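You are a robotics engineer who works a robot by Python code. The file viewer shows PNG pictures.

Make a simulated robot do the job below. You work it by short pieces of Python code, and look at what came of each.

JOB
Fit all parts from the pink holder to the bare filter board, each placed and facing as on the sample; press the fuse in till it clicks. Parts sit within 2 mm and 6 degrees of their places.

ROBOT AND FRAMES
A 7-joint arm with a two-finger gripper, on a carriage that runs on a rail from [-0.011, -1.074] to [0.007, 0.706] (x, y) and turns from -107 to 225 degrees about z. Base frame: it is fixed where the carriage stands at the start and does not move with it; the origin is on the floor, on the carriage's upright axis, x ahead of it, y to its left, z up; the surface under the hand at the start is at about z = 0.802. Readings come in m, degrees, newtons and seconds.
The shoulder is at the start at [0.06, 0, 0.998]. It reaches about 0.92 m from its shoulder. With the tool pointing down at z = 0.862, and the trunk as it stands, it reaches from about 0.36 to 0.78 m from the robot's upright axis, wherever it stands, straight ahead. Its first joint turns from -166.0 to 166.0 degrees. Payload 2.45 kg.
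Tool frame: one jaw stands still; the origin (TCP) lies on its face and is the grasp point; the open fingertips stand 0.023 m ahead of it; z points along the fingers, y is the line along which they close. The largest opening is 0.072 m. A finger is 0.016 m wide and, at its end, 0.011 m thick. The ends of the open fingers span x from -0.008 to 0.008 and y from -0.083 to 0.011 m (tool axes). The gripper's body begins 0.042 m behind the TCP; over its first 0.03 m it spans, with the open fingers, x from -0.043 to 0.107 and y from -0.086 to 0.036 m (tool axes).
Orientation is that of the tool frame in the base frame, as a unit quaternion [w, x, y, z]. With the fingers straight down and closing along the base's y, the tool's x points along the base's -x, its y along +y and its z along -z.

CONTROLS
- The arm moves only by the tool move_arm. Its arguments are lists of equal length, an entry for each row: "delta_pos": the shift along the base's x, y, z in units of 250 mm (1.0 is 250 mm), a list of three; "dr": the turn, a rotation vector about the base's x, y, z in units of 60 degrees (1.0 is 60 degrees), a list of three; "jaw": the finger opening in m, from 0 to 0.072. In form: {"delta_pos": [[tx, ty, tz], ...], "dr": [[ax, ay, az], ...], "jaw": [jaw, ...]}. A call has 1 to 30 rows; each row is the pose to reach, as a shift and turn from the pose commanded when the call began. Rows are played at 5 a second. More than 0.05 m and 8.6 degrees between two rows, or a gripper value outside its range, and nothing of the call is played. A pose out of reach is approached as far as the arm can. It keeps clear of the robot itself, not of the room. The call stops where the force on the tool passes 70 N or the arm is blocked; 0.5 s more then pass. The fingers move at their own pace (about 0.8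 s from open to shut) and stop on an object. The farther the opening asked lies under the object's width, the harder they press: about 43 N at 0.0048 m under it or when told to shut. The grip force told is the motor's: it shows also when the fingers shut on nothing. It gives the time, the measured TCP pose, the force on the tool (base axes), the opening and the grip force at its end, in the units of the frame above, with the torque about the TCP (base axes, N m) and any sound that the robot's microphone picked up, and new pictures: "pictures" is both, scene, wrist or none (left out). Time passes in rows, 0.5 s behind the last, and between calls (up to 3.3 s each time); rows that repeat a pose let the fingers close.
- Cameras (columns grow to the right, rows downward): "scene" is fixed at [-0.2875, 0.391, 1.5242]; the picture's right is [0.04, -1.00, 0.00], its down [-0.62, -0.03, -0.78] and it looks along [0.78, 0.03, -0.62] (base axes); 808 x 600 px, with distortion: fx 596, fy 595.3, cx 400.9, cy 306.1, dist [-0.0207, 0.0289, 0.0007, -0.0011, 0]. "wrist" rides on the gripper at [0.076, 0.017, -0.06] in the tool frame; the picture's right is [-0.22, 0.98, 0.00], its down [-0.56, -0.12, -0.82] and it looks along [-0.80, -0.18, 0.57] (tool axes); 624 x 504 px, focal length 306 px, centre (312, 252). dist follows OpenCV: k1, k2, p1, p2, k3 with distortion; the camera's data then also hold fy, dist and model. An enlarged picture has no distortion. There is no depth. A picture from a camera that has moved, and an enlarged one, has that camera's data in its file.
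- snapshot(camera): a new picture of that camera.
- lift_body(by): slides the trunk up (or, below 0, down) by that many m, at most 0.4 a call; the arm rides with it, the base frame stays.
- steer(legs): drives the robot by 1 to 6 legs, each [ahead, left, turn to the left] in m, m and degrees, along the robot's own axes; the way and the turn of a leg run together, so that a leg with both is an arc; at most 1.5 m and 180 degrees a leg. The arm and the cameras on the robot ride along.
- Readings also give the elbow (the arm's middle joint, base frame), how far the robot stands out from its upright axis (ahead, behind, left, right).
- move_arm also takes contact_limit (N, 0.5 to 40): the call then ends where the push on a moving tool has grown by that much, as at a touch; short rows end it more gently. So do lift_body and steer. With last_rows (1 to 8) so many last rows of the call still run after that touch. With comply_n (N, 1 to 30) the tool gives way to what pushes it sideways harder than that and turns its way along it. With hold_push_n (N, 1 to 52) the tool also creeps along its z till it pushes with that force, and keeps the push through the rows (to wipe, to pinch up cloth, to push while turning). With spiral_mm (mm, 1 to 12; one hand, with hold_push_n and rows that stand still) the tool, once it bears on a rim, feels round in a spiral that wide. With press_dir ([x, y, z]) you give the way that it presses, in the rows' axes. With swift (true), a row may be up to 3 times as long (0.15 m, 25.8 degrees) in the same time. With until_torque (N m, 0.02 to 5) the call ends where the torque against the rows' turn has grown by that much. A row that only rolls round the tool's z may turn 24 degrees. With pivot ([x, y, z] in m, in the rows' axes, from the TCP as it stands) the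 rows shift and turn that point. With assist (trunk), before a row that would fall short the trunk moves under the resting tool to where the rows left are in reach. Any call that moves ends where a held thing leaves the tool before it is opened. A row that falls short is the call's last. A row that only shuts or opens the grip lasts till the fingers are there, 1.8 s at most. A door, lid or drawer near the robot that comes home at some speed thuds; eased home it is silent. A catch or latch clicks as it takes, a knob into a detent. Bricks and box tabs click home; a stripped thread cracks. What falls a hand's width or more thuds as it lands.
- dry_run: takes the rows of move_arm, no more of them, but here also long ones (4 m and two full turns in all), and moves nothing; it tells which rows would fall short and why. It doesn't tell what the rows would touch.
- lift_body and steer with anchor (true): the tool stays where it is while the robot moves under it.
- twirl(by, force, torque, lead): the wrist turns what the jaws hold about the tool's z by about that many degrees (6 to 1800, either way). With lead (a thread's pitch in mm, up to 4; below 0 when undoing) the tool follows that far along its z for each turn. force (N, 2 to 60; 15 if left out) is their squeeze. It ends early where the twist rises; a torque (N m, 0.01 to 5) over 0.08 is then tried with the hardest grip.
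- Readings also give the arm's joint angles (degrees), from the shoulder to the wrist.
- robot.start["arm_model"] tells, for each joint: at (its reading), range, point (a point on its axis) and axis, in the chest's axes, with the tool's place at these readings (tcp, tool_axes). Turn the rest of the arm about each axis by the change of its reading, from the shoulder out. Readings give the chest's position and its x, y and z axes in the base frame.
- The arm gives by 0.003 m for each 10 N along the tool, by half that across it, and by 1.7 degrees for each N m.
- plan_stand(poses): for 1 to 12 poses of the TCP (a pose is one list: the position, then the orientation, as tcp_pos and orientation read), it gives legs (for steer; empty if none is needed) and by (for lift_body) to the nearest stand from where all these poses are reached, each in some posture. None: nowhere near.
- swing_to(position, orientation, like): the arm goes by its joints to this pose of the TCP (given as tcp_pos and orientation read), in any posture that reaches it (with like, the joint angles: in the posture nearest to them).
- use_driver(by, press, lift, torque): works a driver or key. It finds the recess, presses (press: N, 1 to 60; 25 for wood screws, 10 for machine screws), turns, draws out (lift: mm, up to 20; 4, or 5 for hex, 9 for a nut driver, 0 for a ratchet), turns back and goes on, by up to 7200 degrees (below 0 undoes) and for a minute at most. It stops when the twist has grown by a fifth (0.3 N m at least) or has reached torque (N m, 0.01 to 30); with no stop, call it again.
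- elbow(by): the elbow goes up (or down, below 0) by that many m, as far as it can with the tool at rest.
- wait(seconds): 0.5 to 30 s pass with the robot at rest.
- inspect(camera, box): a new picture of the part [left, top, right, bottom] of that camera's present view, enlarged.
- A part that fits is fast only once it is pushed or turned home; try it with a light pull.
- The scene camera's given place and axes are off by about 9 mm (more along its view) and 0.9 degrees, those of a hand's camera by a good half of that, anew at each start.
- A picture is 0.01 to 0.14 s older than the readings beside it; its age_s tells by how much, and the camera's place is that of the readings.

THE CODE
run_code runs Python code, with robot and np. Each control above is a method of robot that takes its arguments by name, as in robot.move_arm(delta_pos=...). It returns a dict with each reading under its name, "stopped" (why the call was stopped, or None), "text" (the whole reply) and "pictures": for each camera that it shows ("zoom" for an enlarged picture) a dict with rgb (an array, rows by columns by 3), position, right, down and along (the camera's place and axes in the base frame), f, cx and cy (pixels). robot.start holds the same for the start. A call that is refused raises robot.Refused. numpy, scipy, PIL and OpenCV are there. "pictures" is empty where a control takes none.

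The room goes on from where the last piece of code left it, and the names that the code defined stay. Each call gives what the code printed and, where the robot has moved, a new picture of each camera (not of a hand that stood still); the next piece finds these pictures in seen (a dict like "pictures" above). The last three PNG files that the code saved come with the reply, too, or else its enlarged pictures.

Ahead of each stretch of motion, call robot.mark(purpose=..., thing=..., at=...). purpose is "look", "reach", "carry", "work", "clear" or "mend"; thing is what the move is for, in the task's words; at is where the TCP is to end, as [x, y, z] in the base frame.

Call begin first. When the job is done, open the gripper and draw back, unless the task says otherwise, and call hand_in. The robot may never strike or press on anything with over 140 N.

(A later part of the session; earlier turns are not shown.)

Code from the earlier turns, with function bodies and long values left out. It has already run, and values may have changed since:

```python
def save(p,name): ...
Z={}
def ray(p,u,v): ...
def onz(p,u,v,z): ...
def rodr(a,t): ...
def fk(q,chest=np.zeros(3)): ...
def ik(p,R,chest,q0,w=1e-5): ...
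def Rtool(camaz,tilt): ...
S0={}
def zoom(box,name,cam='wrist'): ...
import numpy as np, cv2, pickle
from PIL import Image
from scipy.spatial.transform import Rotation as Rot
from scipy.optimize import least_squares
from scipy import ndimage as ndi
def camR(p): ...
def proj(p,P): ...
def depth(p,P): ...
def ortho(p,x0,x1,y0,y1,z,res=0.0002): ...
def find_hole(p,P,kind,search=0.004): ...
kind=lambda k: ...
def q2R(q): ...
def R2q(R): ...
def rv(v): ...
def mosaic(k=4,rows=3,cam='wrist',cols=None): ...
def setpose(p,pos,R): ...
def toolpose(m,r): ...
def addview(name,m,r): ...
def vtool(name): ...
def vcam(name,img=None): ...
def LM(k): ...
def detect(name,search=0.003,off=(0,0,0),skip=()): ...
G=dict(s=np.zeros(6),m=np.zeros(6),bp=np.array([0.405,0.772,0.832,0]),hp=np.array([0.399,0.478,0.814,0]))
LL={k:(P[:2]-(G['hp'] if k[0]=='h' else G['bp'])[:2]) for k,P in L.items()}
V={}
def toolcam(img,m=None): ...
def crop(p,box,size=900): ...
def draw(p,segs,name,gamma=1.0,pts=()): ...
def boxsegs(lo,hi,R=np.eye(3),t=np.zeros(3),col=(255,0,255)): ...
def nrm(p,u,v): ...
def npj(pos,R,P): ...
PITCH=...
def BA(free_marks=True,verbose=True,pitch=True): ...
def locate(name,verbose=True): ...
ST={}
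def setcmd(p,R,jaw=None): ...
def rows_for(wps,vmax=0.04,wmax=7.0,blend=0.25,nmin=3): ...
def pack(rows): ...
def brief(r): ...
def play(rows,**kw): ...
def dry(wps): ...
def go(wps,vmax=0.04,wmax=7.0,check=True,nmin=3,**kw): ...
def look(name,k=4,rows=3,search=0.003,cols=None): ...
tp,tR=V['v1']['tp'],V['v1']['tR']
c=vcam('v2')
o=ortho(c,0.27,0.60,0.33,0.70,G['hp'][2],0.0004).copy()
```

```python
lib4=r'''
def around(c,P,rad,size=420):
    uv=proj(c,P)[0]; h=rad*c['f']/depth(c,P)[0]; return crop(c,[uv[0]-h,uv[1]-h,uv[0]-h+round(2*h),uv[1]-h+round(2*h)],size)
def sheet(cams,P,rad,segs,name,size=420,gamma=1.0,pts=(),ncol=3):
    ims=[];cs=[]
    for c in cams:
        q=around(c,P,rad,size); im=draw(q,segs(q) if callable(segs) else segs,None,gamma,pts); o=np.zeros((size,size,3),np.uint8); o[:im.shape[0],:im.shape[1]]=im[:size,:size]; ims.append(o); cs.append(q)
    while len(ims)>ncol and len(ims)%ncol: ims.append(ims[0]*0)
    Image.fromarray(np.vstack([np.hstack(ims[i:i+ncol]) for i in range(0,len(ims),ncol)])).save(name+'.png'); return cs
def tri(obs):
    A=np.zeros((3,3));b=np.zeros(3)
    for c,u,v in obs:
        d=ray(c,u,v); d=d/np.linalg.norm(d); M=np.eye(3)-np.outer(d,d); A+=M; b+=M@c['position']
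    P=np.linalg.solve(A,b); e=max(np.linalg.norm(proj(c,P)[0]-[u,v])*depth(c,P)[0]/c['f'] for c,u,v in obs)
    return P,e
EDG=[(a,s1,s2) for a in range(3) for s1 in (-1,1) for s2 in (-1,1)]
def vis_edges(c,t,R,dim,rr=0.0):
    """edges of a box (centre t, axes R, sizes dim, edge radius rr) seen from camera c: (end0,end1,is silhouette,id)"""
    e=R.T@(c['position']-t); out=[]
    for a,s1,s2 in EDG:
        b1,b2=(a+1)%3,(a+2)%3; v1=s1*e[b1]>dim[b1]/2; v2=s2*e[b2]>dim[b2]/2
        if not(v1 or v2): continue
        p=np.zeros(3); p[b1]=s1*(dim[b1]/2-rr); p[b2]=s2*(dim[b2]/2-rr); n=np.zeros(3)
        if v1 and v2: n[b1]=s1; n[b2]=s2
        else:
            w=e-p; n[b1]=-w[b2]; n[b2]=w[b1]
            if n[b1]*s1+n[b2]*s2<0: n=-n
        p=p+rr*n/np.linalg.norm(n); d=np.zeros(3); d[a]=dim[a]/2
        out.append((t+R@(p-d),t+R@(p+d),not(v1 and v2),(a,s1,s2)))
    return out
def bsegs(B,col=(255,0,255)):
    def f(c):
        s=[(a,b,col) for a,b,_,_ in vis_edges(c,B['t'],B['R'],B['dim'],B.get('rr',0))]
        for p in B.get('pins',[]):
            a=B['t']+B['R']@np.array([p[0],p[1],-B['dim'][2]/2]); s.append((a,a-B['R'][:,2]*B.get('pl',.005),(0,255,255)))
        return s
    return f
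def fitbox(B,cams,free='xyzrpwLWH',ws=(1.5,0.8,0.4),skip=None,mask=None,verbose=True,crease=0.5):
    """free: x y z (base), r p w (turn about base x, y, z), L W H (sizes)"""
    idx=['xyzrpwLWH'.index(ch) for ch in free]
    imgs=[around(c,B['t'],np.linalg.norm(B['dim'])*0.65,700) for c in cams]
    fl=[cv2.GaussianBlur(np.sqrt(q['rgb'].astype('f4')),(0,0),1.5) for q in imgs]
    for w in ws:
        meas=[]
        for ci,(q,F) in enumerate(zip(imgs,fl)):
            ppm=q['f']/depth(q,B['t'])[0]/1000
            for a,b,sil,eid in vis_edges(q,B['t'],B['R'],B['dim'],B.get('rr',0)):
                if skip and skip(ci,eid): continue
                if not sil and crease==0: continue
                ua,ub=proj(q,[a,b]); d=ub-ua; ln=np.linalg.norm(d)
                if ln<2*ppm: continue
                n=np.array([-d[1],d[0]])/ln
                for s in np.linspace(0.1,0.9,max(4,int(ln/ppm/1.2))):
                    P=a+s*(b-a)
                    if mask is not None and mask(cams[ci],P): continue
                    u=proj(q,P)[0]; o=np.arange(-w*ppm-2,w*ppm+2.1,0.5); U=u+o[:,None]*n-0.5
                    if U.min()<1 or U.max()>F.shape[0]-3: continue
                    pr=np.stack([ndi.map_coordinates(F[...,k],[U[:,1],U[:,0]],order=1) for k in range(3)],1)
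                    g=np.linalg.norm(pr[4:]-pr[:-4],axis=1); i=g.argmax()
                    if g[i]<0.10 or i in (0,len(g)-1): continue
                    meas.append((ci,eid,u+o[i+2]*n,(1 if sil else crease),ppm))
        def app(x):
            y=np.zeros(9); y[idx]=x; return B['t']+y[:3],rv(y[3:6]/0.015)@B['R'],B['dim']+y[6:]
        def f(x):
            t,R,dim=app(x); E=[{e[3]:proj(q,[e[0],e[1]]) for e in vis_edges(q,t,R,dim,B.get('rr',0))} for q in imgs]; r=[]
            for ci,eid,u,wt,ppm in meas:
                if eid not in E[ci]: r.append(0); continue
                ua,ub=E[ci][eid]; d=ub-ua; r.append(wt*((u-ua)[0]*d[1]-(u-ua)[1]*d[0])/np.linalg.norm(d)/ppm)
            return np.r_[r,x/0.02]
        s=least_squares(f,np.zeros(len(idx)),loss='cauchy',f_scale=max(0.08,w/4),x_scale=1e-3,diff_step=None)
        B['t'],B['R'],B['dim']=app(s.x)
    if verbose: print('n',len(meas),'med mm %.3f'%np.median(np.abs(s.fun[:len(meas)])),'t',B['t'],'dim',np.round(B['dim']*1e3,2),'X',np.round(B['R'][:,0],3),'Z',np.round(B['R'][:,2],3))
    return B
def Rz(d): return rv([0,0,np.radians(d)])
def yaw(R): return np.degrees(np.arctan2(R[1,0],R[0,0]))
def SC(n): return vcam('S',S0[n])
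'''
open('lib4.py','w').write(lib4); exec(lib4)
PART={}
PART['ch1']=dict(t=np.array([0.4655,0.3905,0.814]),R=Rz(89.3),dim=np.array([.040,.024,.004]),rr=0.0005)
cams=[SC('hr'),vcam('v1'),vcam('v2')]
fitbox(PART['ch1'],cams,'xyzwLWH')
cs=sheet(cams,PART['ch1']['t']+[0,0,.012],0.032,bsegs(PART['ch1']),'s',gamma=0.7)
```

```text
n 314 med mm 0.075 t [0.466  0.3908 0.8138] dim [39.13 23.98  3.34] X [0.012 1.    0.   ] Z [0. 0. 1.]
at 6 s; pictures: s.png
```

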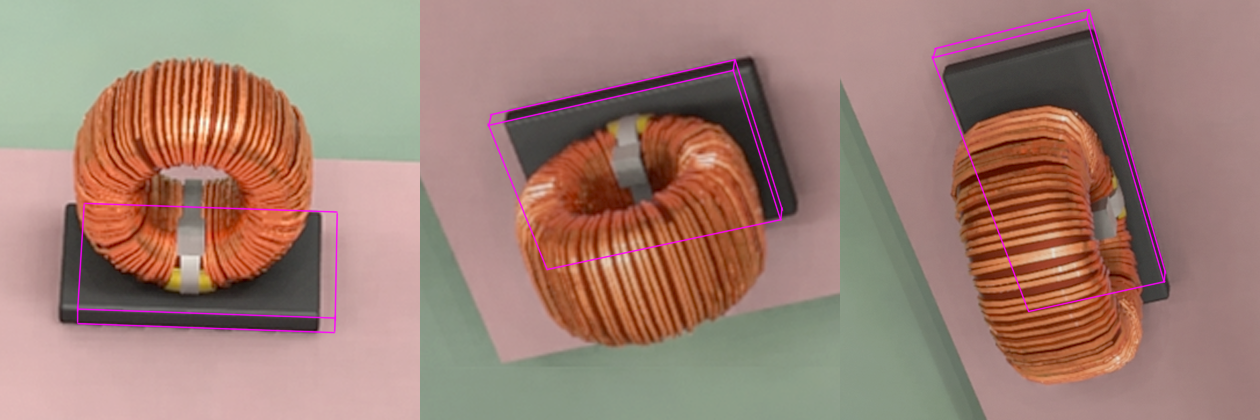

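```python
PART['ch1'].update(t=np.array([0.466,0.3935,0.814]),dim=np.array([.040,.024,.004]))
fitbox(PART['ch1'],cams,'xyzwLWH')
def lying(az):
    """part axes: X length, Z toward its top, -Y printed face (up); az = direction of the pins"""
    a=np.radians(az); Zp=-np.array([np.cos(a),np.sin(a),0]); Y=np.array([0,0,-1.]); return np.c_[np.cross(Y,Zp),Y,Zp]
def onzS(n,u,v,z):
    return onz(vcam('S',Z[n]),u,v,z)
def guess(n,u,v,thick): 
    P=onzS(n,u,v,0.802+thick); P[2]=0.802+thick/2; return P
PART['res']=dict(t=guess('b',414,190,.012),R=lying(183),dim=np.array([.027,.012,.021]),rr=.0007)
PART['x2b']=dict(t=guess('e',383,382,.015),R=lying(55),dim=np.array([.032,.015,.025]),rr=.0008)
PART['y2b']=dict(t=guess('c',492,443,.011),R=lying(237),dim=np.array([.019,.011,.017]),rr=.0007)
PART['y2a']=dict(t=guess('a',372,481,.011),R=lying(181),dim=np.array([.019,.011,.017]),rr=.0007)
PART['t2']=dict(t=guess('b',239,381,.017),R=lying(105),dim=np.array([.028,.017,.022]),rr=.0008)
CV=dict(res=[vcam('S',Z['b']),vcam('v1'),vcam('v2')],x2b=[vcam('S',Z['e']),vcam('v2')],y2b=[vcam('S',Z['c']),vcam('v1')],y2a=[vcam('S',Z['a']),vcam('v1')],t2=[vcam('S',Z['b']),vcam('v1'),vcam('v2')])
ims=[]
for k in CV:
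    print(k); fitbox(PART[k],CV[k],'xyzwLWH',ws=(2,1,.5,.3))
    for c in CV[k]:
        q=around(c,PART[k]['t'],0.026,320); o=np.zeros((320,320,3),np.uint8); im=draw(q,bsegs(PART[k])(q),None,0.8); o[:im.shape[0],:im.shape[1]]=im[:320,:320]; ims.append(o)
Image.fromarray(np.vstack([np.hstack(ims[i:i+4]) for i in range(0,12,4)])).save('s.png')
```

```text
n 366 med mm 0.047 t [0.4659 0.3934 0.8138] dim [39.51 23.62  3.32] X [0.011 1.    0.   ] Z [0. 0. 1.]
res
n 353 med mm 0.059 t [0.5783 0.4631 0.806 ] dim [27.98 10.84 24.24] X [ 0.089 -0.996  0.   ] Z [0.996 0.089 0.   ]
x2b
n 285 med mm 0.024 t [0.3139 0.404  0.8074] dim [31.65 14.73 24.75] X [-0.841  0.541  0.   ] Z [-0.541 -0.841  0.   ]
y2b
n 191 med mm 0.035 t [0.4121 0.3367 0.8057] dim [18.49 11.73 17.63] X [ 0.837 -0.547  0.   ] Z [0.547 0.837 0.   ]
y2a
n 134 med mm 0.035 t [0.4246 0.6488 0.806 ] dim [18.75 11.39 18.41] X [ 0.052 -0.999  0.   ] Z [0.999 0.052 0.   ]
t2
n 263 med mm 0.072 t [0.516  0.4901 0.8108] dim [27.34 16.2  22.07] X [-0.938 -0.347  0.   ] Z [ 0.347 -0.938  0.   ]
at 6 s; pictures: s.png
```

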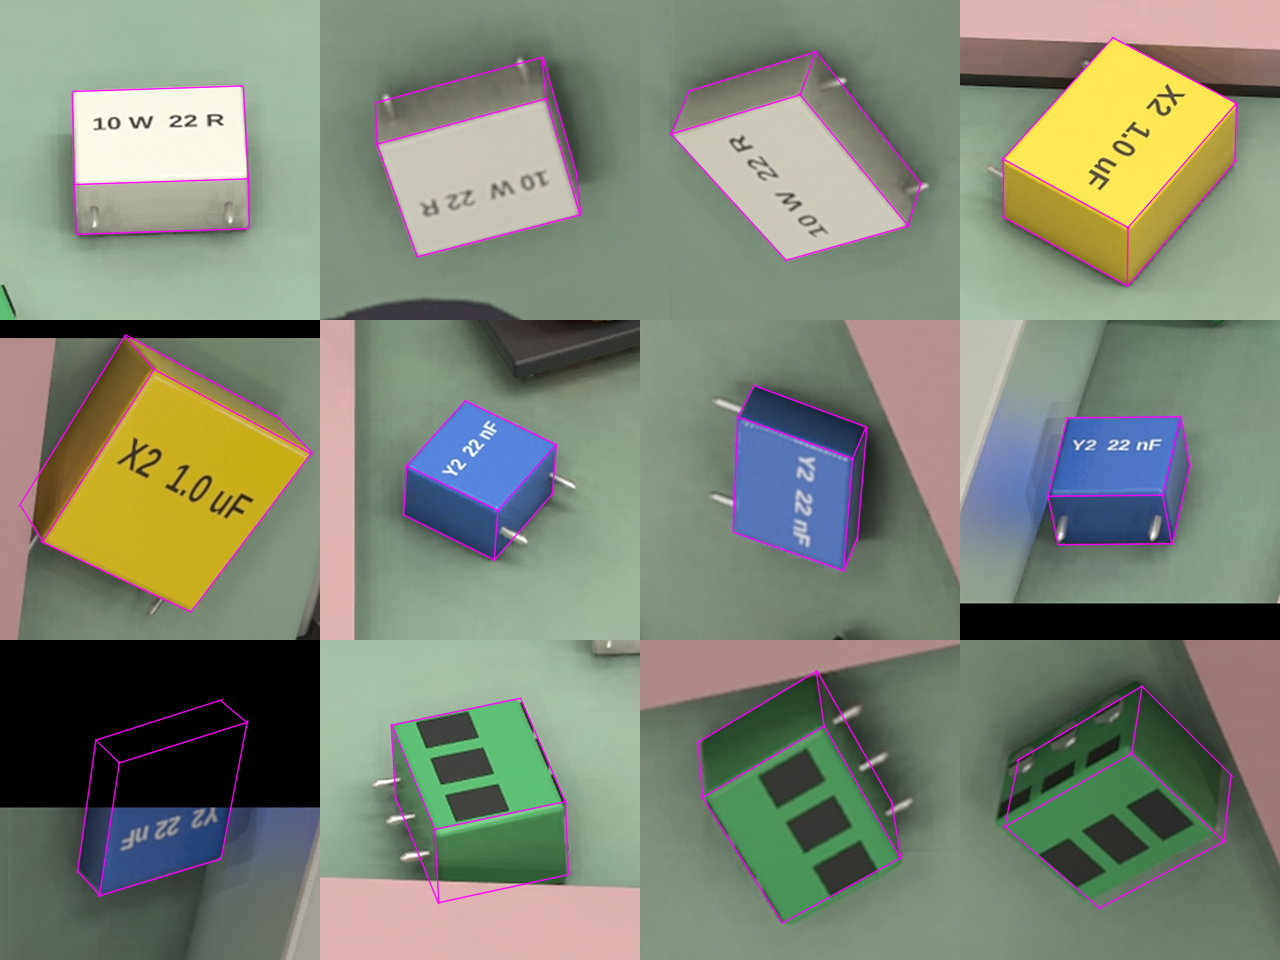

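```python
PART['t2'].update(dim=np.array([.0275,.0188,.0218]),t=np.array([0.516,0.4901,0.8095]))
PART['x2a']=dict(t=np.array([0.329,0.5435,0.811]),R=rv([0,-np.radians(25),0])@lying(179.4),dim=PART['x2b']['dim'].copy(),rr=.0008)
P=onzS('d',139,290,0.830); print(P)
PART['rec']=dict(t=P-[0,0,.0125],R=Rz(15),dim=np.array([.029,.015,.025]),rr=.0008)
P=onzS('a',477,231,0.828); print(P)
a=np.radians(-110); Zp=-np.array([np.cos(a),np.sin(a),0]); 
PART['t1']=dict(t=P-[0,0,.014],R=np.c_[[0,0,-1.],np.cross(Zp,[0,0,-1.]),Zp],dim=np.array([.0275,.0188,.0218]),rr=.0008)
P=onzS('c',585,322,0.809); print(P)
PART['ch2']=dict(t=P-[0,0,.002],R=Rz(112),dim=PART['ch1']['dim'].copy(),rr=.0005)
CV.update(x2a=[vcam('S',Z['d']),vcam('v2')],rec=[vcam('S',Z['d']),vcam('v2')],t1=[vcam('S',Z['a']),vcam('v1')],ch2=[vcam('S',Z['c']),vcam('v1')])
def multi(keys,name='s',rad=0.027,size=320,ncol=4):
    ims=[]
    for k in keys:
        for c in CV[k]:
            q=around(c,PART[k]['t'],rad,size); o=np.zeros((size,size,3),np.uint8); im=draw(q,bsegs(PART[k])(q),None,0.8); o[:im.shape[0],:im.shape[1]]=im[:size,:size]; ims.append(o)
    while len(ims)%ncol: ims.append(ims[0]*0)
    Image.fromarray(np.vstack([np.hstack(ims[i:i+ncol]) for i in range(0,len(ims),ncol)])).save(name+'.png')
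for k,fr in dict(t2='xyzwLWH',x2a='xyzrpw',rec='xyzrpwLWH',t1='xyzw',ch2='xyzw').items():
    print(k); fitbox(PART[k],CV[k],fr,ws=(1,.5,.3) if k=='t2' else (3,2,1,.5,.3))
multi(['x2a','rec','t1','ch2','t2'])
```

```text
[0.3032 0.646  0.83  ]
[0.4812 0.637  0.828 ]
[0.4489 0.3172 0.809 ]
t2
n 229 med mm 0.056 t [0.5168 0.4901 0.8091] dim [27.48 17.17 22.06] X [-0.937 -0.348  0.   ] Z [ 0.348 -0.937  0.   ]
x2a
n 129 med mm 0.076 t [0.3266 0.5452 0.8132] dim [31.65 14.73 24.75] X [ 0.094 -0.995 -0.017] Z [ 0.994  0.094 -0.046]
rec
n 253 med mm 0.045 t [0.3036 0.6465 0.8171] dim [28.47 15.89 24.15] X [0.882 0.471 0.004] Z [-0.006  0.002  1.   ]
t1
n 96 med mm 0.120 t [0.4808 0.6398 0.8114] dim [27.5 18.8 21.8] X [ 0.  0. -1.] Z [0.329 0.944 0.   ]
ch2
n 217 med mm 0.063 t [0.4504 0.3152 0.8071] dim [39.51 23.62  3.32] X [-0.396  0.918  0.   ] Z [0. 0. 1.]
at 6 s; pictures: s.png
```

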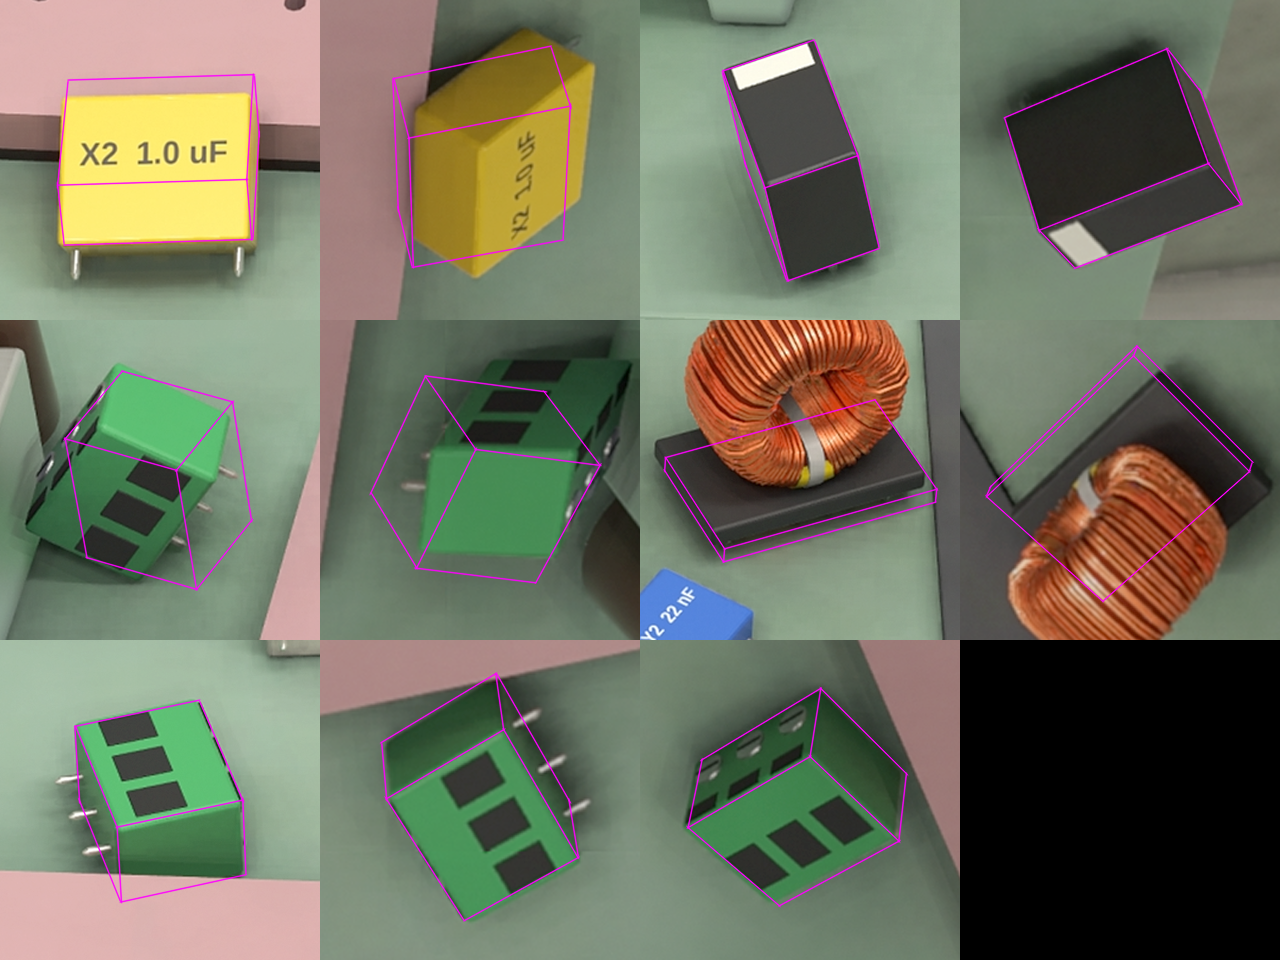

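```python
sa=vcam('S',Z['a']); wa=vcam('v1',Z['w1a'])
cor=[((420,250),(240,297)),((512,283),(131,296)),((441,196),(226,379)),((532,236),(122,374)),((363,332),(283,231)),((457,375),(178,229))]
Pc=[]
for a,b in cor:
    P,e=tri([(sa,*a),(wa,*b)]); Pc.append(P); print(P,round(e*1e3,2))
Pc=np.array(Pc)
def kabsch(A,Bm):
    ca,cb=A.mean(0),Bm.mean(0); U,_,Vt=np.linalg.svd((Bm-cb).T@(A-ca)); D=np.diag([1,1,np.linalg.det(U@Vt)]); R=U@D@Vt; return R,cb-R@ca
d=np.array([.0275,.0175,.022])/2
for sx in (1,-1):
    A=np.array([[sx,-1,1],[sx,-1,-1],[sx,1,1],[sx,1,-1],[-sx,-1,1],[-sx,-1,-1]])*d
    R,t=kabsch(A,Pc); e=np.abs(A@R.T+t-Pc).max(); print(sx,e)
    if e<0.003: PART['t1'].update(R=R,t=t,dim=2*d)
fitbox(PART['t1'],CV['t1'],'xyzrpwLWH',ws=(1,.5,.3))
Rr=rv([0,-np.radians(43),0])@lying(180.5)
P=onzS('d',643,282,0.8195); PART['x2a'].update(R=Rr,t=P+Rr[:,1]*.0073)
fitbox(PART['x2a'],CV['x2a'],'xyzrpw',ws=(2,1,.5,.3))
PART['ch2']['t']+=np.array([0.003,0.002,0]); fitbox(PART['ch2'],CV['ch2'],'xyzw',ws=(1.5,1,.5,.3))
multi(['x2a','t1','ch2'],size=400,ncol=3)
```

```text
[0.4668 0.6444 0.8352] 0.39
[0.4654 0.6257 0.8279] 1.11
[0.4828 0.6441 0.8361] 0.49
[0.4826 0.6263 0.8258] 0.09
[0.4666 0.6596 0.8127] 0.11
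[0.4665 0.6418 0.8015] 0.25
1 0.002457006760659075
-1 0.016209458149224143
n 227 med mm 0.052 t [0.4752 0.6431 0.8181] dim [28.54 16.94 21.71] X [-0.01  -0.554  0.833] Z [-0.015  0.833  0.553]
n 260 med mm 0.039 t [0.3232 0.5448 0.8131] dim [31.65 14.73 24.75] X [ 0.069 -0.998  0.001] Z [0.835 0.058 0.547]
n 280 med mm 0.066 t [0.4548 0.3168 0.8065] dim [39.51 23.62  3.32] X [-0.396  0.918  0.   ] Z [0. 0. 1.]
at 6 s; pictures: s.png
```

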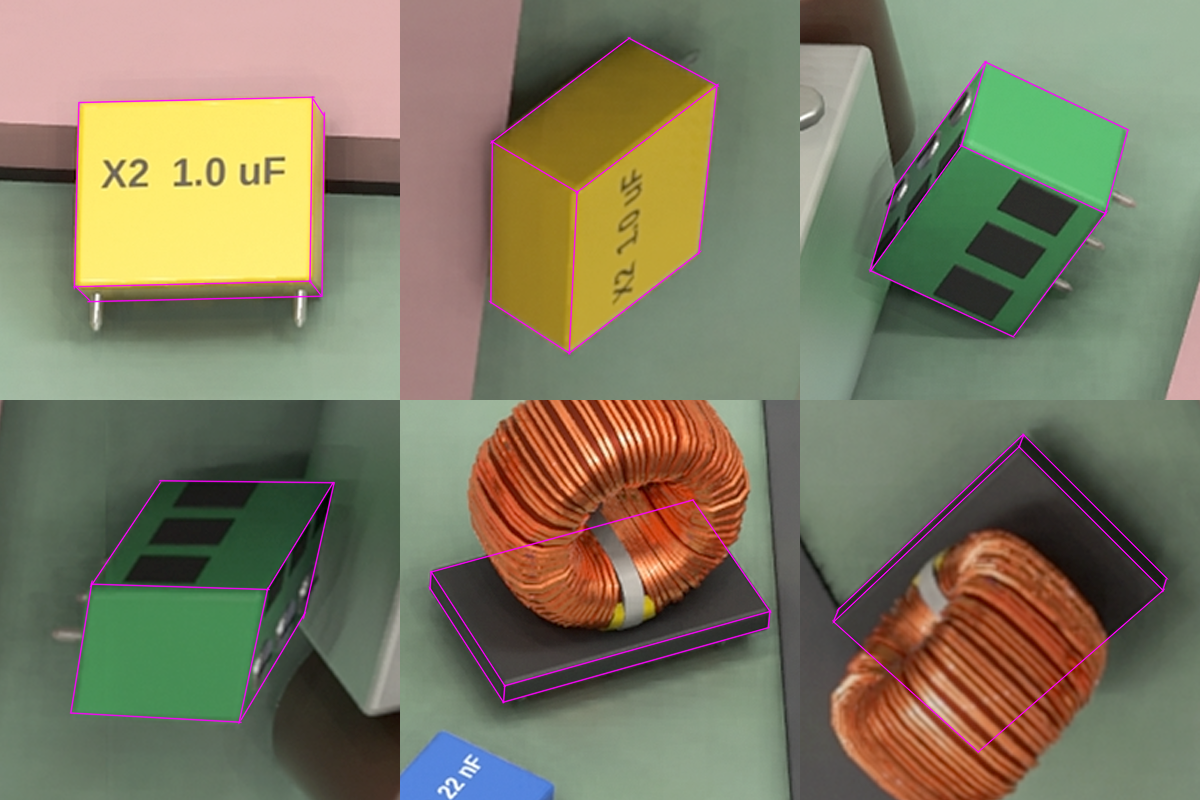

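```python
def actual(name): return vtool(name)
def resync(name):
    """take the located pose of this view as the present commanded one"""
    p,R=vtool(name); print('resync mm',np.round((p-ST['p'])*1e3,2),'deg',np.round(np.degrees(Rot.from_matrix(R@ST['R'].T).as_rotvec()),2)); setcmd(p,R)
r=go([([0.4515,0.3934,0.886],Rtool(269.35,0),0.032)],vmax=0.03)
look('v3'); BA(pitch=False)
fitbox(PART['ch1'],[SC('hr'),vcam('v1'),vcam('v2'),vcam('v3')],'xyzwLWH',ws=(.8,.4,.3))
c=vcam('v3'); tp,tR=vtool('v3')
segs=bsegs(PART['ch1'])(c)
B=PART['ch1']
for s in (-.010,.010):
    ring=[B['t']+B['R']@np.array([.0125*np.cos(a),s,.0185+.0125*np.sin(a)]) for a in np.linspace(0,2*np.pi,25)]
    segs+=[(a,b,(0,255,255)) for a,b in zip(ring,ring[1:])]
sheet([c],B['t']+[0,0,.022],0.04,segs,'s',size=900,gamma=0.7);
```

```text
dry: every row is in reach
t 7.5 tcp [0.4505, 0.3936, 0.8874] off cmd mm [-1.   0.2  1.4] deg [ 0.2 -0.1 -0.2] F [-0.6, -0.1, 0.5] w 0.0317 gf 0.1 q [7.4, 26.5, -1.1, 127.7, -6.1, 29.8, -107.0] stopped None
   extra {"joints allow a turn about the tool's z of": [360.0, -110.0]}
v3 18 holes; offset mm [ 0.4585 -0.3756  0.    ] sd [0.2062 0.383  0.    ]
v3 18 rms mm 0.008 d [-0.18 -0.8   0.91] [-0.   -0.02  0.05]
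S rms mm 0.011119417386014787
v1 21 rms mm 0.006 d [ 0.02  0.49 -0.6 ] [0.04 0.05 0.03]
v2 23 rms mm 0.006 d [ 0.03 -0.05  0.24] [ 0.05  0.01 -0.04]
v3 18 rms mm 0.005 d [-0.03 -0.42  0.31] [ 0.   -0.02  0.03]
finger res mm [-0.5 -0.2 -0.4  0.2 -0.5  0.3 -0.  -0.2  0.6  0.9 -0.5 -0.5  0.8  0. ]
mount [ 4.1581 -0.6629 -1.5711] [-0.611  -0.0557 -0.4448] scene [-7.1549 -1.2437  1.0795] [ 0.4051 -0.7817  0.2277]
board [ 0.4181  0.7857  0.8332 -0.0101] holder [ 0.415   0.4847  0.8112 -0.01  ] [-0.0307]
n 521 med mm 0.049 t [0.4659 0.3937 0.8131] dim [39.58 23.7   3.4 ] X [0.01 1.   0.  ] Z [0. 0. 1.]
at 7 s; pictures: scene, wrist, _.png, s.png
```

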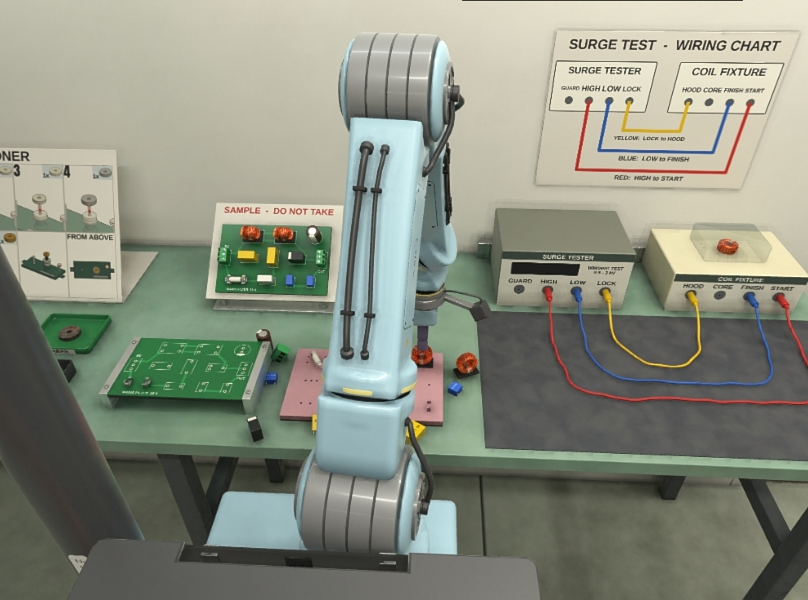

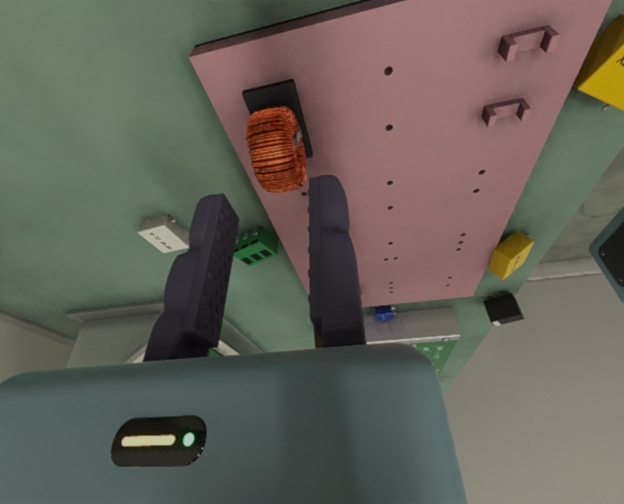

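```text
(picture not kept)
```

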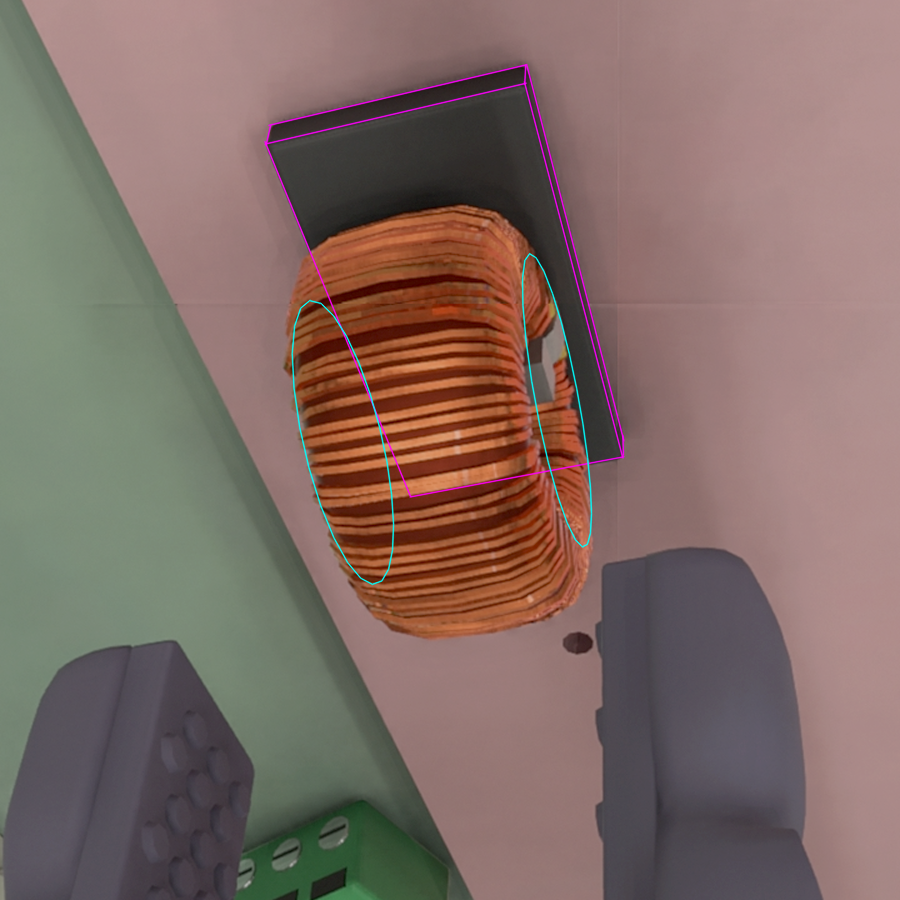

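```python
resync('v3')
Rg=Rtool(269.43,0)
r=go([([0.4540,0.3938,0.872],Rg,0.032),([0.4543,0.3938,0.855],Rg,0.032),([0.4558,0.3938,0.8515],Rg,0.028)],vmax=0.012)
def grip(j,n=4,**kw):
    return play([(ST['p'],ST['R'],j)]*n,**kw)
r=grip(0.0165,2)
look('v4',rows=2)
c=vcam('v4'); sheet([c],B['t']+[0,0,.015],0.04,bsegs(B),'s',size=700,gamma=0.7);
```

```text
resync mm [-1.05 -1.16  1.03] deg [ 0.19 -0.06 -0.06]
dry: every row is in reach
t 9.1 tcp [0.4568, 0.3957, 0.85] off cmd mm [ 1.   1.9 -1.5] deg [-0.4 -0.1 -0.2] F [-0.4, 1.2, 0.1] w 0.0279 gf 0.0 q [6.7, 31.8, -1.3, 127.6, -5.1, 23.7, -104.3] stopped None
   extra {"joints allow a turn about the tool's z of": [360.0, -120.0]}
t 9.9 tcp [0.4569, 0.3957, 0.8501] off cmd mm [ 1.1  1.9 -1.4] deg [-0.4 -0.1 -0.2] F [0.6, -0.3, 0.1] w 0.0192 gf 25.7 q [6.7, 31.8, -1.3, 127.6, -5.1, 23.7, -104.3] stopped None
   extra {'mean force': [-0.46, -0.29, -0.11], "joints allow a turn about the tool's z of": [360.0, -120.0]}
v4 5 holes; offset mm [ 1.4786 -0.5453  0.    ] sd [0.3054 0.3216 0.    ]
v4 5 rms mm 0.007 d [-0.93 -0.62  1.04] [0.02 0.03 0.07]
at 10 s; pictures: scene, wrist, _.png, s.png
```

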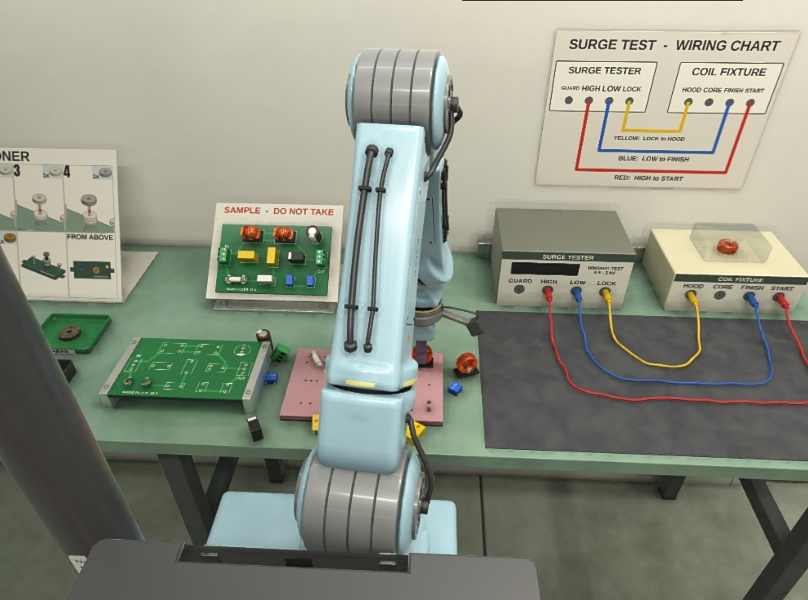

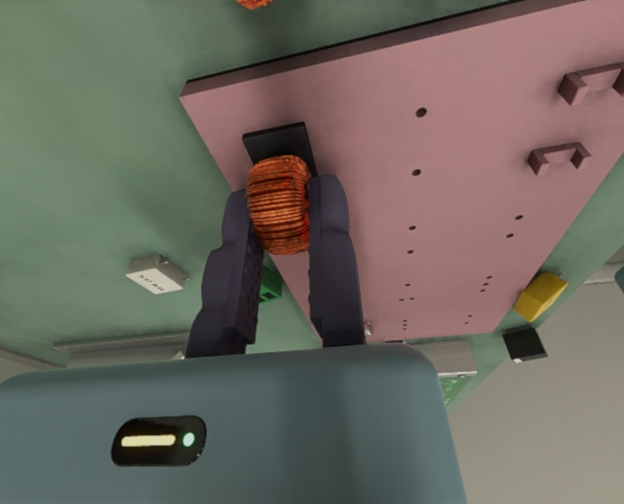

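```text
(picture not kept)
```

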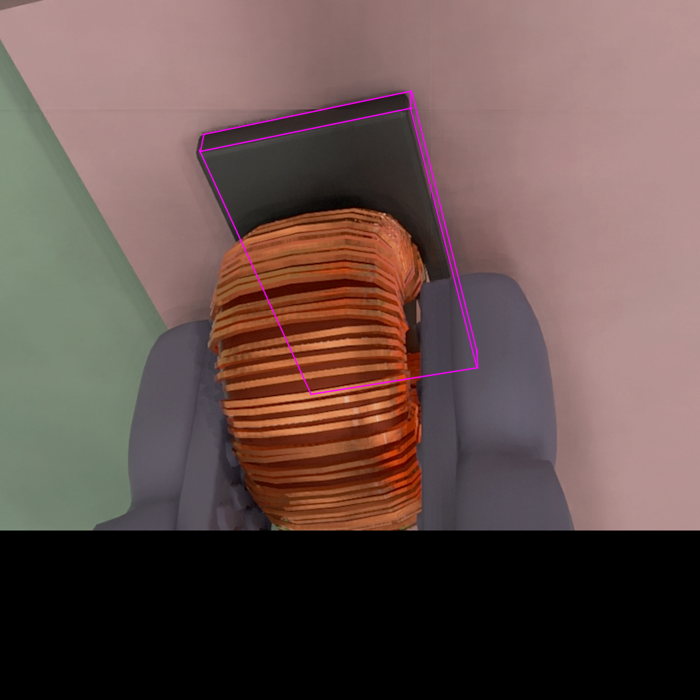

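```python
import copy
def to_tool(B,name):
    tp,tR=vtool(name); H=copy.deepcopy(B); H['t']=tR.T@(B['t']-tp); H['R']=tR.T@B['R']; return H
def to_base(H,name):
    tp,tR=vtool(name); B=copy.deepcopy(H); B['t']=tR@H['t']+tp; B['R']=tR@H['R']; return B
def tool_for(H,t,R):
    tR=R@H['R'].T; return np.array(t)-tR@H['t'],tR
def site(keys): return np.mean([LM(k) for k in keys],0)
def BR(): return rv([0,0,G['bp'][3]])
Bc=copy.deepcopy(B)
mk=lambda c,P: (Bc['R'].T@(P-Bc['t']))[0]>-0.009 and not ((Bc['R'].T@(P-Bc['t']))[1]>0 and (Bc['R'].T@(P-Bc['t']))[0]<0.003)
fitbox(Bc,[vcam('v4')],'xyw',ws=(.8,.4),mask=mk)
HB=to_tool(Bc,'v4'); print(HB)
resync('v4')
tgt=site(['c1a','c1b','c1c','c1d'])+[0,0,HB['dim'][2]/2]
p,R=tool_for(HB,tgt+[0,0,0.017],BR()@Rz(90))
print(p)
robot.mark(purpose='carry',thing='choke',at=(p-[0,0,.017]).tolist())
p0=ST['p'].copy()
r=go([(p0+[0,0,0.012],ST['R'],.0165)],vmax=0.012,nmin=2)
r=go([(p0+[0,0.02,0.07],ST['R'],.0165),(p+[0,-0.06,0.035],R,.0165),(p,R,.0165)])
look('v5',search=0.004)
```

```text
n 78 med mm 0.055 t [0.4664 0.3936 0.8131] dim [39.58 23.7   3.4 ] X [0.011 1.    0.   ] Z [0. 0. 1.]
{'t': array([ 0.0001, -0.0101,  0.0376]), 'R': array([[-1.    ,  0.0005,  0.0054],
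       [ 0.0005,  1.    , -0.0005],
       [-0.0054, -0.0005, -1.    ]]), 'dim': array([0.0396, 0.0237, 0.0034]), 'rr': 0.0005}
resync mm [ 0.49  0.24 -0.81] deg [-0.31 -0.03 -0.07]
[0.4532 0.8305 0.8894]
dry: every row is in reach
t 10.8 tcp [0.4578, 0.3943, 0.8629] off cmd mm [1.5 0.3 0.2] deg [ 0.1 -0.1 -0. ] F [-0.3, 0.0, 0.5] w 0.0192 gf 25.8 q [6.7, 30.2, -1.3, 127.4, -5.8, 25.8, -104.7] stopped None
   extra {"joints allow a turn about the tool's z of": [360.0, -120.0]}
dry: every row is in reach
t 14.2 tcp [0.4531, 0.8328, 0.8882] off cmd mm [-0.1  2.3 -1.2] deg [-0.   0.  -0.2] F [0.1, 0.3, -0.2] w 0.0192 gf 25.2 q [-45.1, 40.8, -0.3, 95.7, -13.5, 50.9, -58.1] stopped None
   extra {"joints allow a turn about the tool's z of": [340.0, -140.0]}
v5 9 holes; offset mm [1.85   2.1147 0.    ] sd [0.0882 0.0653 0.    ]
v5 9 rms mm 0.009 d [-1.85 -2.08  0.12] [-0.06 -0.01  0.12]
at 14 s; pictures: scene, wrist, _.png
```

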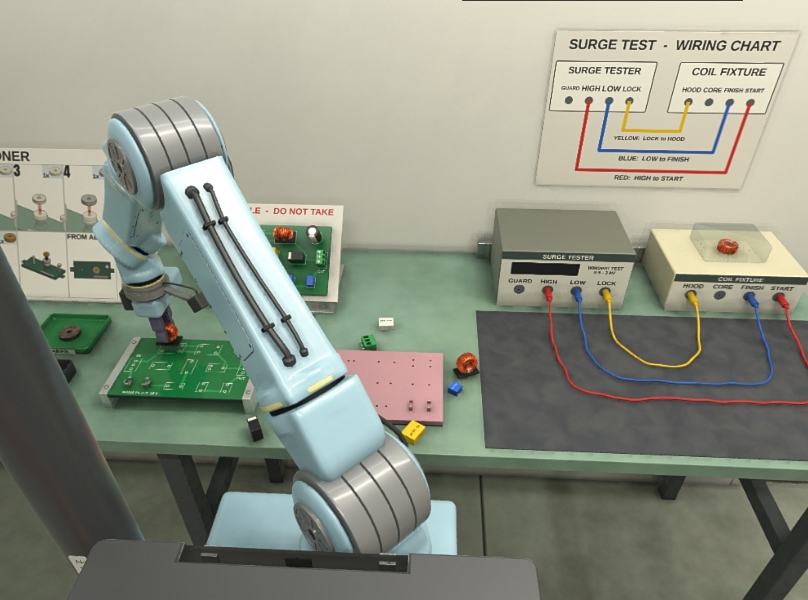

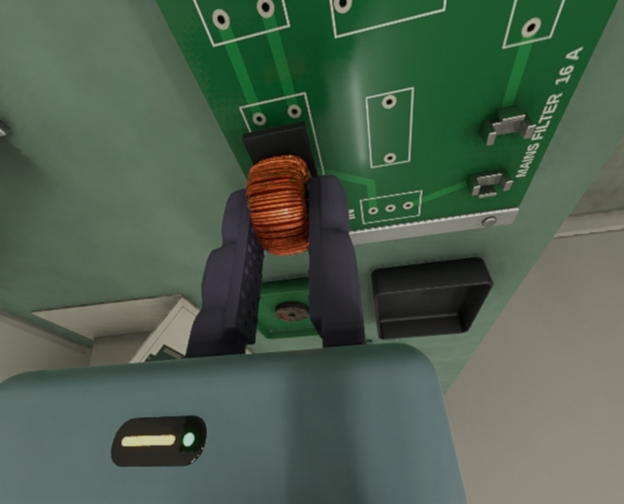

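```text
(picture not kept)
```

```python
detect('v5',0.002); BA(pitch=False)
def inhand(H,name,free='xyw',mask=None,ws=(.8,.4),**kw):
    Bc=to_base(H,name); Bn=copy.deepcopy(Bc)
    fitbox(Bn,[vcam(name)],free,ws=ws,mask=None if mask is None else (lambda c,P: mask(Bc['R'].T@(P-Bc['t']))),**kw)
    print('shift mm',np.round((Bn['t']-Bc['t'])*1e3,2),'deg',np.round(np.degrees(Rot.from_matrix(Bn['R']@Bc['R'].T).as_rotvec()),2)); return to_tool(Bn,name)
chmask=lambda a: a[0]>-0.009 and not (a[1]>0 and a[0]<0.003)
# redo with the refined calibration
fitbox(PART['ch1'],[SC('hr'),vcam('v1'),vcam('v2'),vcam('v3')],'xyzwLWH',ws=(.8,.4,.3))
HB=inhand(to_tool(PART['ch1'],'v4'),'v4',mask=chmask)
HB=inhand(HB,'v5',mask=chmask)
HB['pins']=[(sx*.0149,sy*.00743) for sx in(-1,1) for sy in (-1,1)]
Bh=to_base(HB,'v5')
def szoom(P,half=33):
    c=vcam('S',robot.start['pictures']['scene']); u,v=proj(c,P)[0]
    return vcam('S',robot.inspect(camera='scene',box=[int(u-half*1.35),int(v-half),int(u+half*1.35),int(v+half)])['pictures']['zoom'])
sc=szoom(Bh['t'],50)
holes=[LM(k) for k in ['c1a','c1b','c1c','c1d']]
sheet([vcam('v5'),sc],Bh['t'],0.035,bsegs(Bh),'s',size=620,gamma=0.7,pts=holes);
tgt=site(['c1a','c1b','c1c','c1d'])+[0,0,HB['dim'][2]/2]; print('err mm',(Bh['t']-tgt)*1e3,np.degrees(Rot.from_matrix(Bh['R']@(BR()@Rz(90)).T).as_rotvec()))
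```

```text
v5 9 holes; offset mm [-0.0026 -0.0034  0.    ] sd [0.0069 0.0091 0.    ]
S rms mm 0.012446349601832834
v1 21 rms mm 0.006 d [ 0.07  0.84 -0.17] [ 0.06  0.05 -0.01]
v2 23 rms mm 0.007 d [0.25 0.14 0.14] [ 0.06 -0.   -0.08]
v3 18 rms mm 0.005 d [ 0.37 -0.22 -0.13] [ 0.   -0.03 -0.01]
v4 5 rms mm 0.006 d [-0.51 -0.41  0.45] [0.02 0.02 0.03]
v5 9 rms mm 0.002 d [-0.17 -0.22 -0.29] [-0.03 -0.02  0.06]
finger res mm [-0.8 -0.2 -0.7  0.2 -0.7  0.3  0.1 -0.2  0.7  0.9 -0.3 -0.4  0.9  0. ]
mount [ 4.4332 -0.1423 -1.9524] [-0.6123 -0.0573 -0.3218] scene [-9.7001  0.6998  3.3514] [ 0.4202 -0.7703  0.077 ]
board [ 0.4192  0.7875  0.8327 -0.013 ] holder [ 0.4153  0.4854  0.8107 -0.0128] [-0.031]
n 534 med mm 0.053 t [0.4661 0.3938 0.8126] dim [39.72 23.78  3.42] X [0.013 1.    0.   ] Z [0. 0. 1.]
n 78 med mm 0.052 t [0.4666 0.3938 0.8126] dim [39.72 23.78  3.42] X [0.013 1.    0.   ] Z [0. 0. 1.]
shift mm [ 0.5  -0.02  0.  ] deg [ 0.    0.   -0.01]
n 75 med mm 0.099 t [0.4635 0.8318 0.8506] dim [39.72 23.78  3.42] X [ 0.009  1.    -0.   ] Z [-0.  0.  1.]
shift mm [-0.13 -0.06  0.  ] deg [-0.   -0.    0.23]
err mm [-1.2937 -0.1888 16.2126] [-0.0071 -0.0016  0.2125]
at 14 s; pictures: s.png
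```

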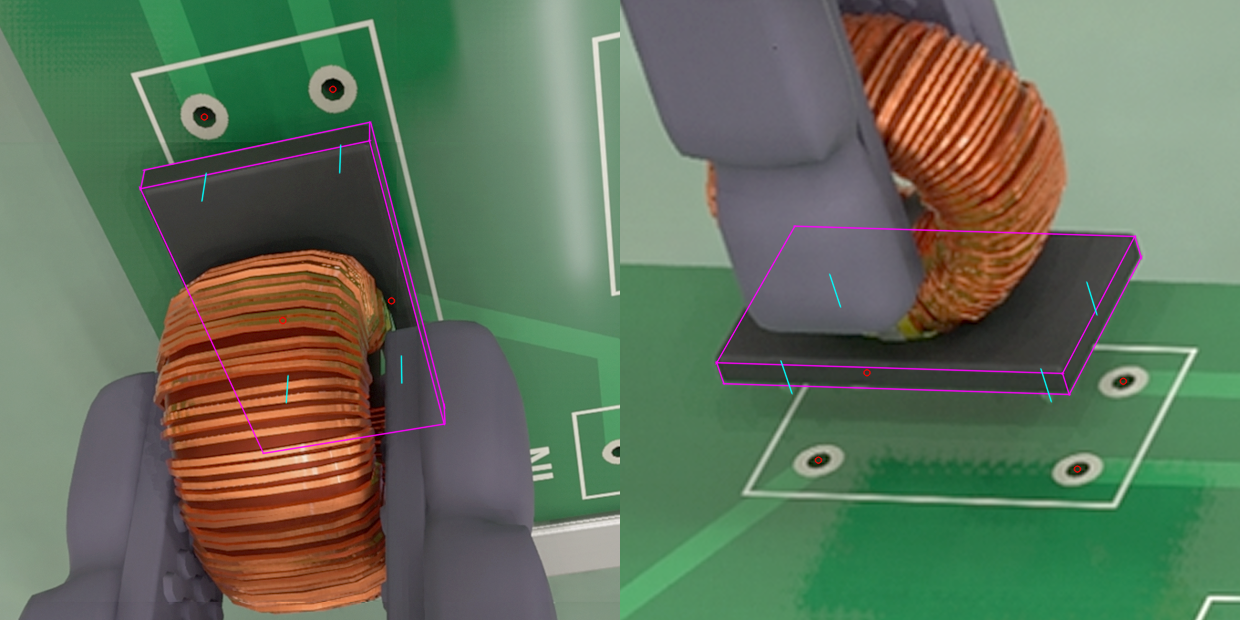

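```python
def err(H,name,t,R):
    Bh=to_base(H,name); print('part error mm',np.round((Bh['t']-t)*1e3,2),'deg',np.round(np.degrees(Rot.from_matrix(Bh['R']@R.T).as_rotvec()),2)); return Bh
resync('v5')
Rt=BR()@Rz(90)
p,R=tool_for(HB,tgt+[0,0,0.0068],Rt)
r=go([(p,R,.0165)],vmax=0.01)
look('v6',rows=2); Bh=err(HB,'v6',tgt,Rt)
```

```text
resync mm [ 0.53  1.78 -1.27] deg [-0.01 -0.   -0.09]
dry: every row is in reach
t 15.1 tcp [0.4542, 0.8324, 0.8799] off cmd mm [-0.9 -0.1  1.2] deg [-0.   0.   0.1] F [0.1, 0.0, -0.7] w 0.0192 gf 25.5 q [-44.9, 41.8, -0.2, 95.9, -13.2, 49.6, -57.8] stopped None
   extra {"joints allow a turn about the tool's z of": [340.0, -140.0]}
v6 9 holes; offset mm [-1.2791  0.4751  0.    ] sd [0.0849 0.1106 0.    ]
v6 9 rms mm 0.007 d [ 1.28 -0.26 -0.37] [0.04 0.03 0.01]
part error mm [ 0.43 -1.13  6.73] deg [-0.01  0.04  0.19]
at 15 s; pictures: scene, wrist, _.png
```

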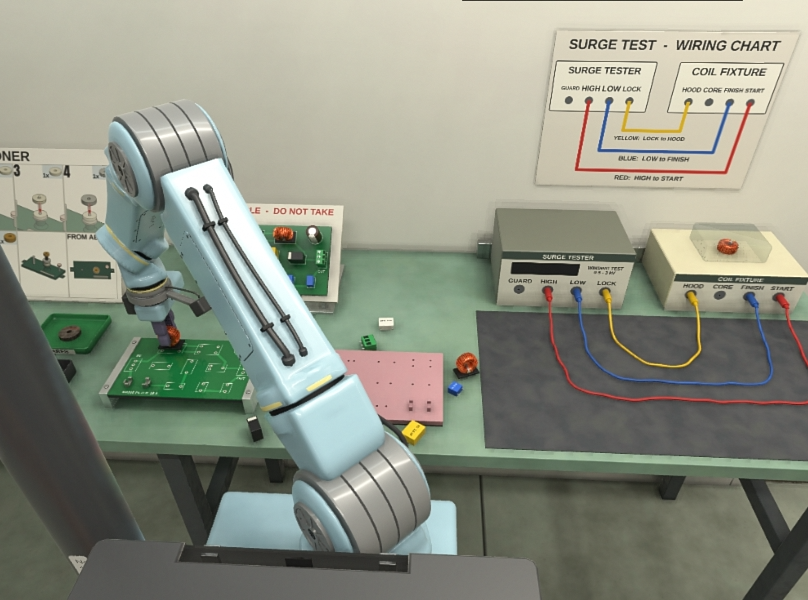

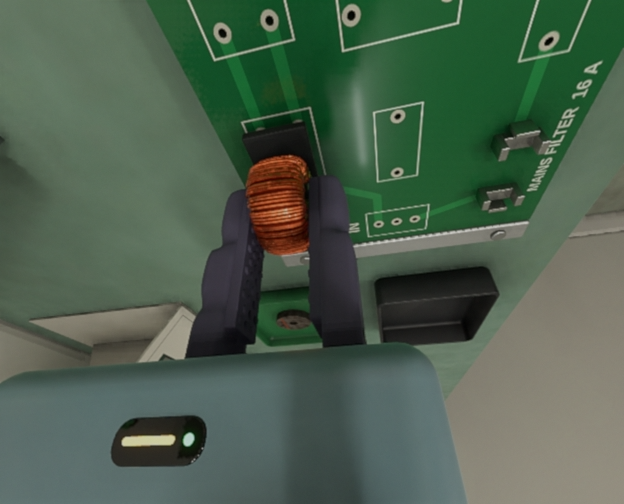

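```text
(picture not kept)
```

```python
resync('v6')
p,R=tool_for(HB,tgt,Rt)
rows=[(p+[0,0,z],R,.0165) for z in (.0062,.0055,.0045,.003,.0015,0,-.001,-.002,-.003)]
robot.mark(purpose='work',thing='choke',at=p.tolist())
r=play(rows,contact_limit=8); print(r['text'])
look('v7',rows=2); Bh=err(HB,'v7',tgt,Rt)
sc=szoom(Bh['t'],50)
sheet([vcam('v7'),sc],Bh['t'],0.035,bsegs(Bh),'s',size=620,gamma=0.7,pts=holes);
```

```text
resync mm [ 0.45 -1.16 -0.07] deg [-0.01  0.04  0.19]
t 17.1 tcp [0.454, 0.8339, 0.8715] off cmd mm [-1.1  1.4  2.6] deg [-0.  -0.1  0.3] F [2.6, -0.4, 6.0] w 0.0192 gf 25.4 q [-45.1, 42.5, -0.2, 95.9, -13.1, 48.7, -57.3] stopped None
   extra {"joints allow a turn about the tool's z of": [340.0, -140.0]}
clock: 17.1
tcp_pos: [0.454, 0.8339, 0.8715]
orientation: [-0.001, -0.703, 0.711, -0.003]
contact_force: [2.6, -0.4, 6.0]
ft_torque: [-0.04, -0.02, 0.01]
grip_width: 0.0192
grasp_force: 25.4
joint angles: [-45.1, 42.5, -0.2, 95.9, -13.1, 48.7, -57.3]
elbow: [0.2806, 0.6656, 1.2716]
joints allow a turn about the tool's z of: [340.0, -140.0]
trunk travel left (down, up): [-0.481, 0.109]
robot x, y, heading: [0.0041, 0.4506, -0.5]
stands out: [0.525, 0.228, 0.465, 1.736]
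chest position: [0.0054, 0.4504, 0.997]
chest axes: [[1.0, -0.0066, 0.0001], [0.0066, 1.0, 0.0002], [-0.0001, -0.0002, 1.0]]
v7 9 holes; offset mm [-1.4503  0.0925  0.    ] sd [0.1194 0.2297 0.    ]
v7 9 rms mm 0.009 d [ 1.54 -0.52  0.47] [ 0.01  0.04 -0.07]
part error mm [0.36 0.35 0.36] deg [ 0.01 -0.09  0.21]
at 17 s; pictures: scene, wrist, _.png, s.png
```

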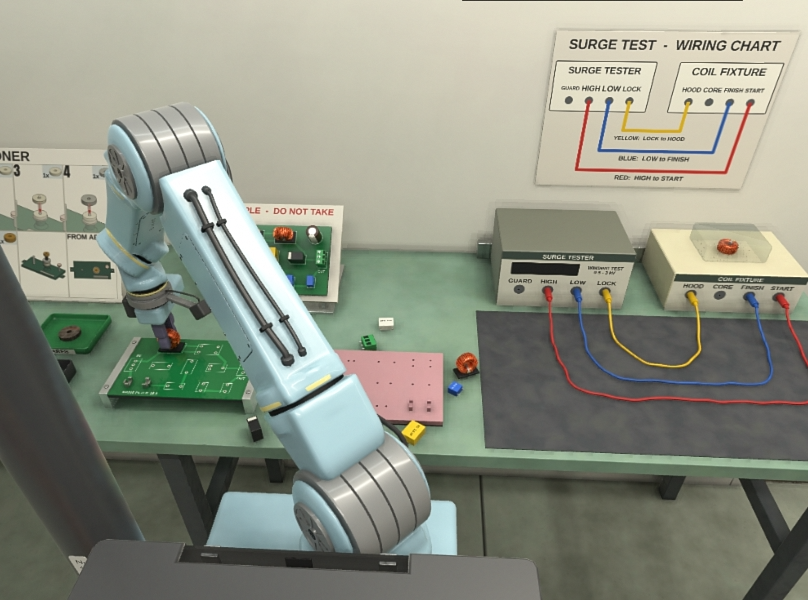

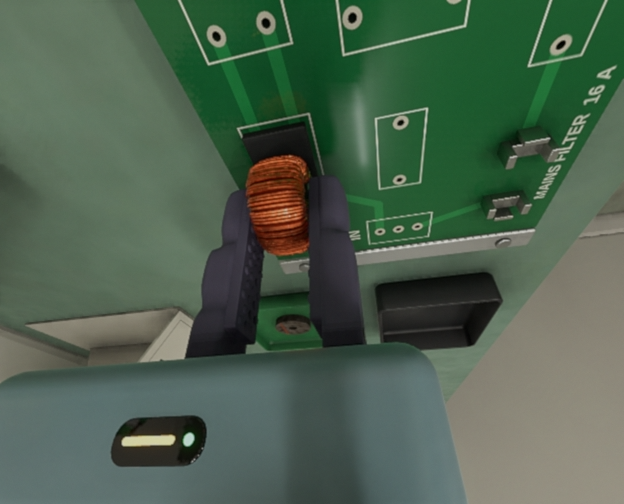

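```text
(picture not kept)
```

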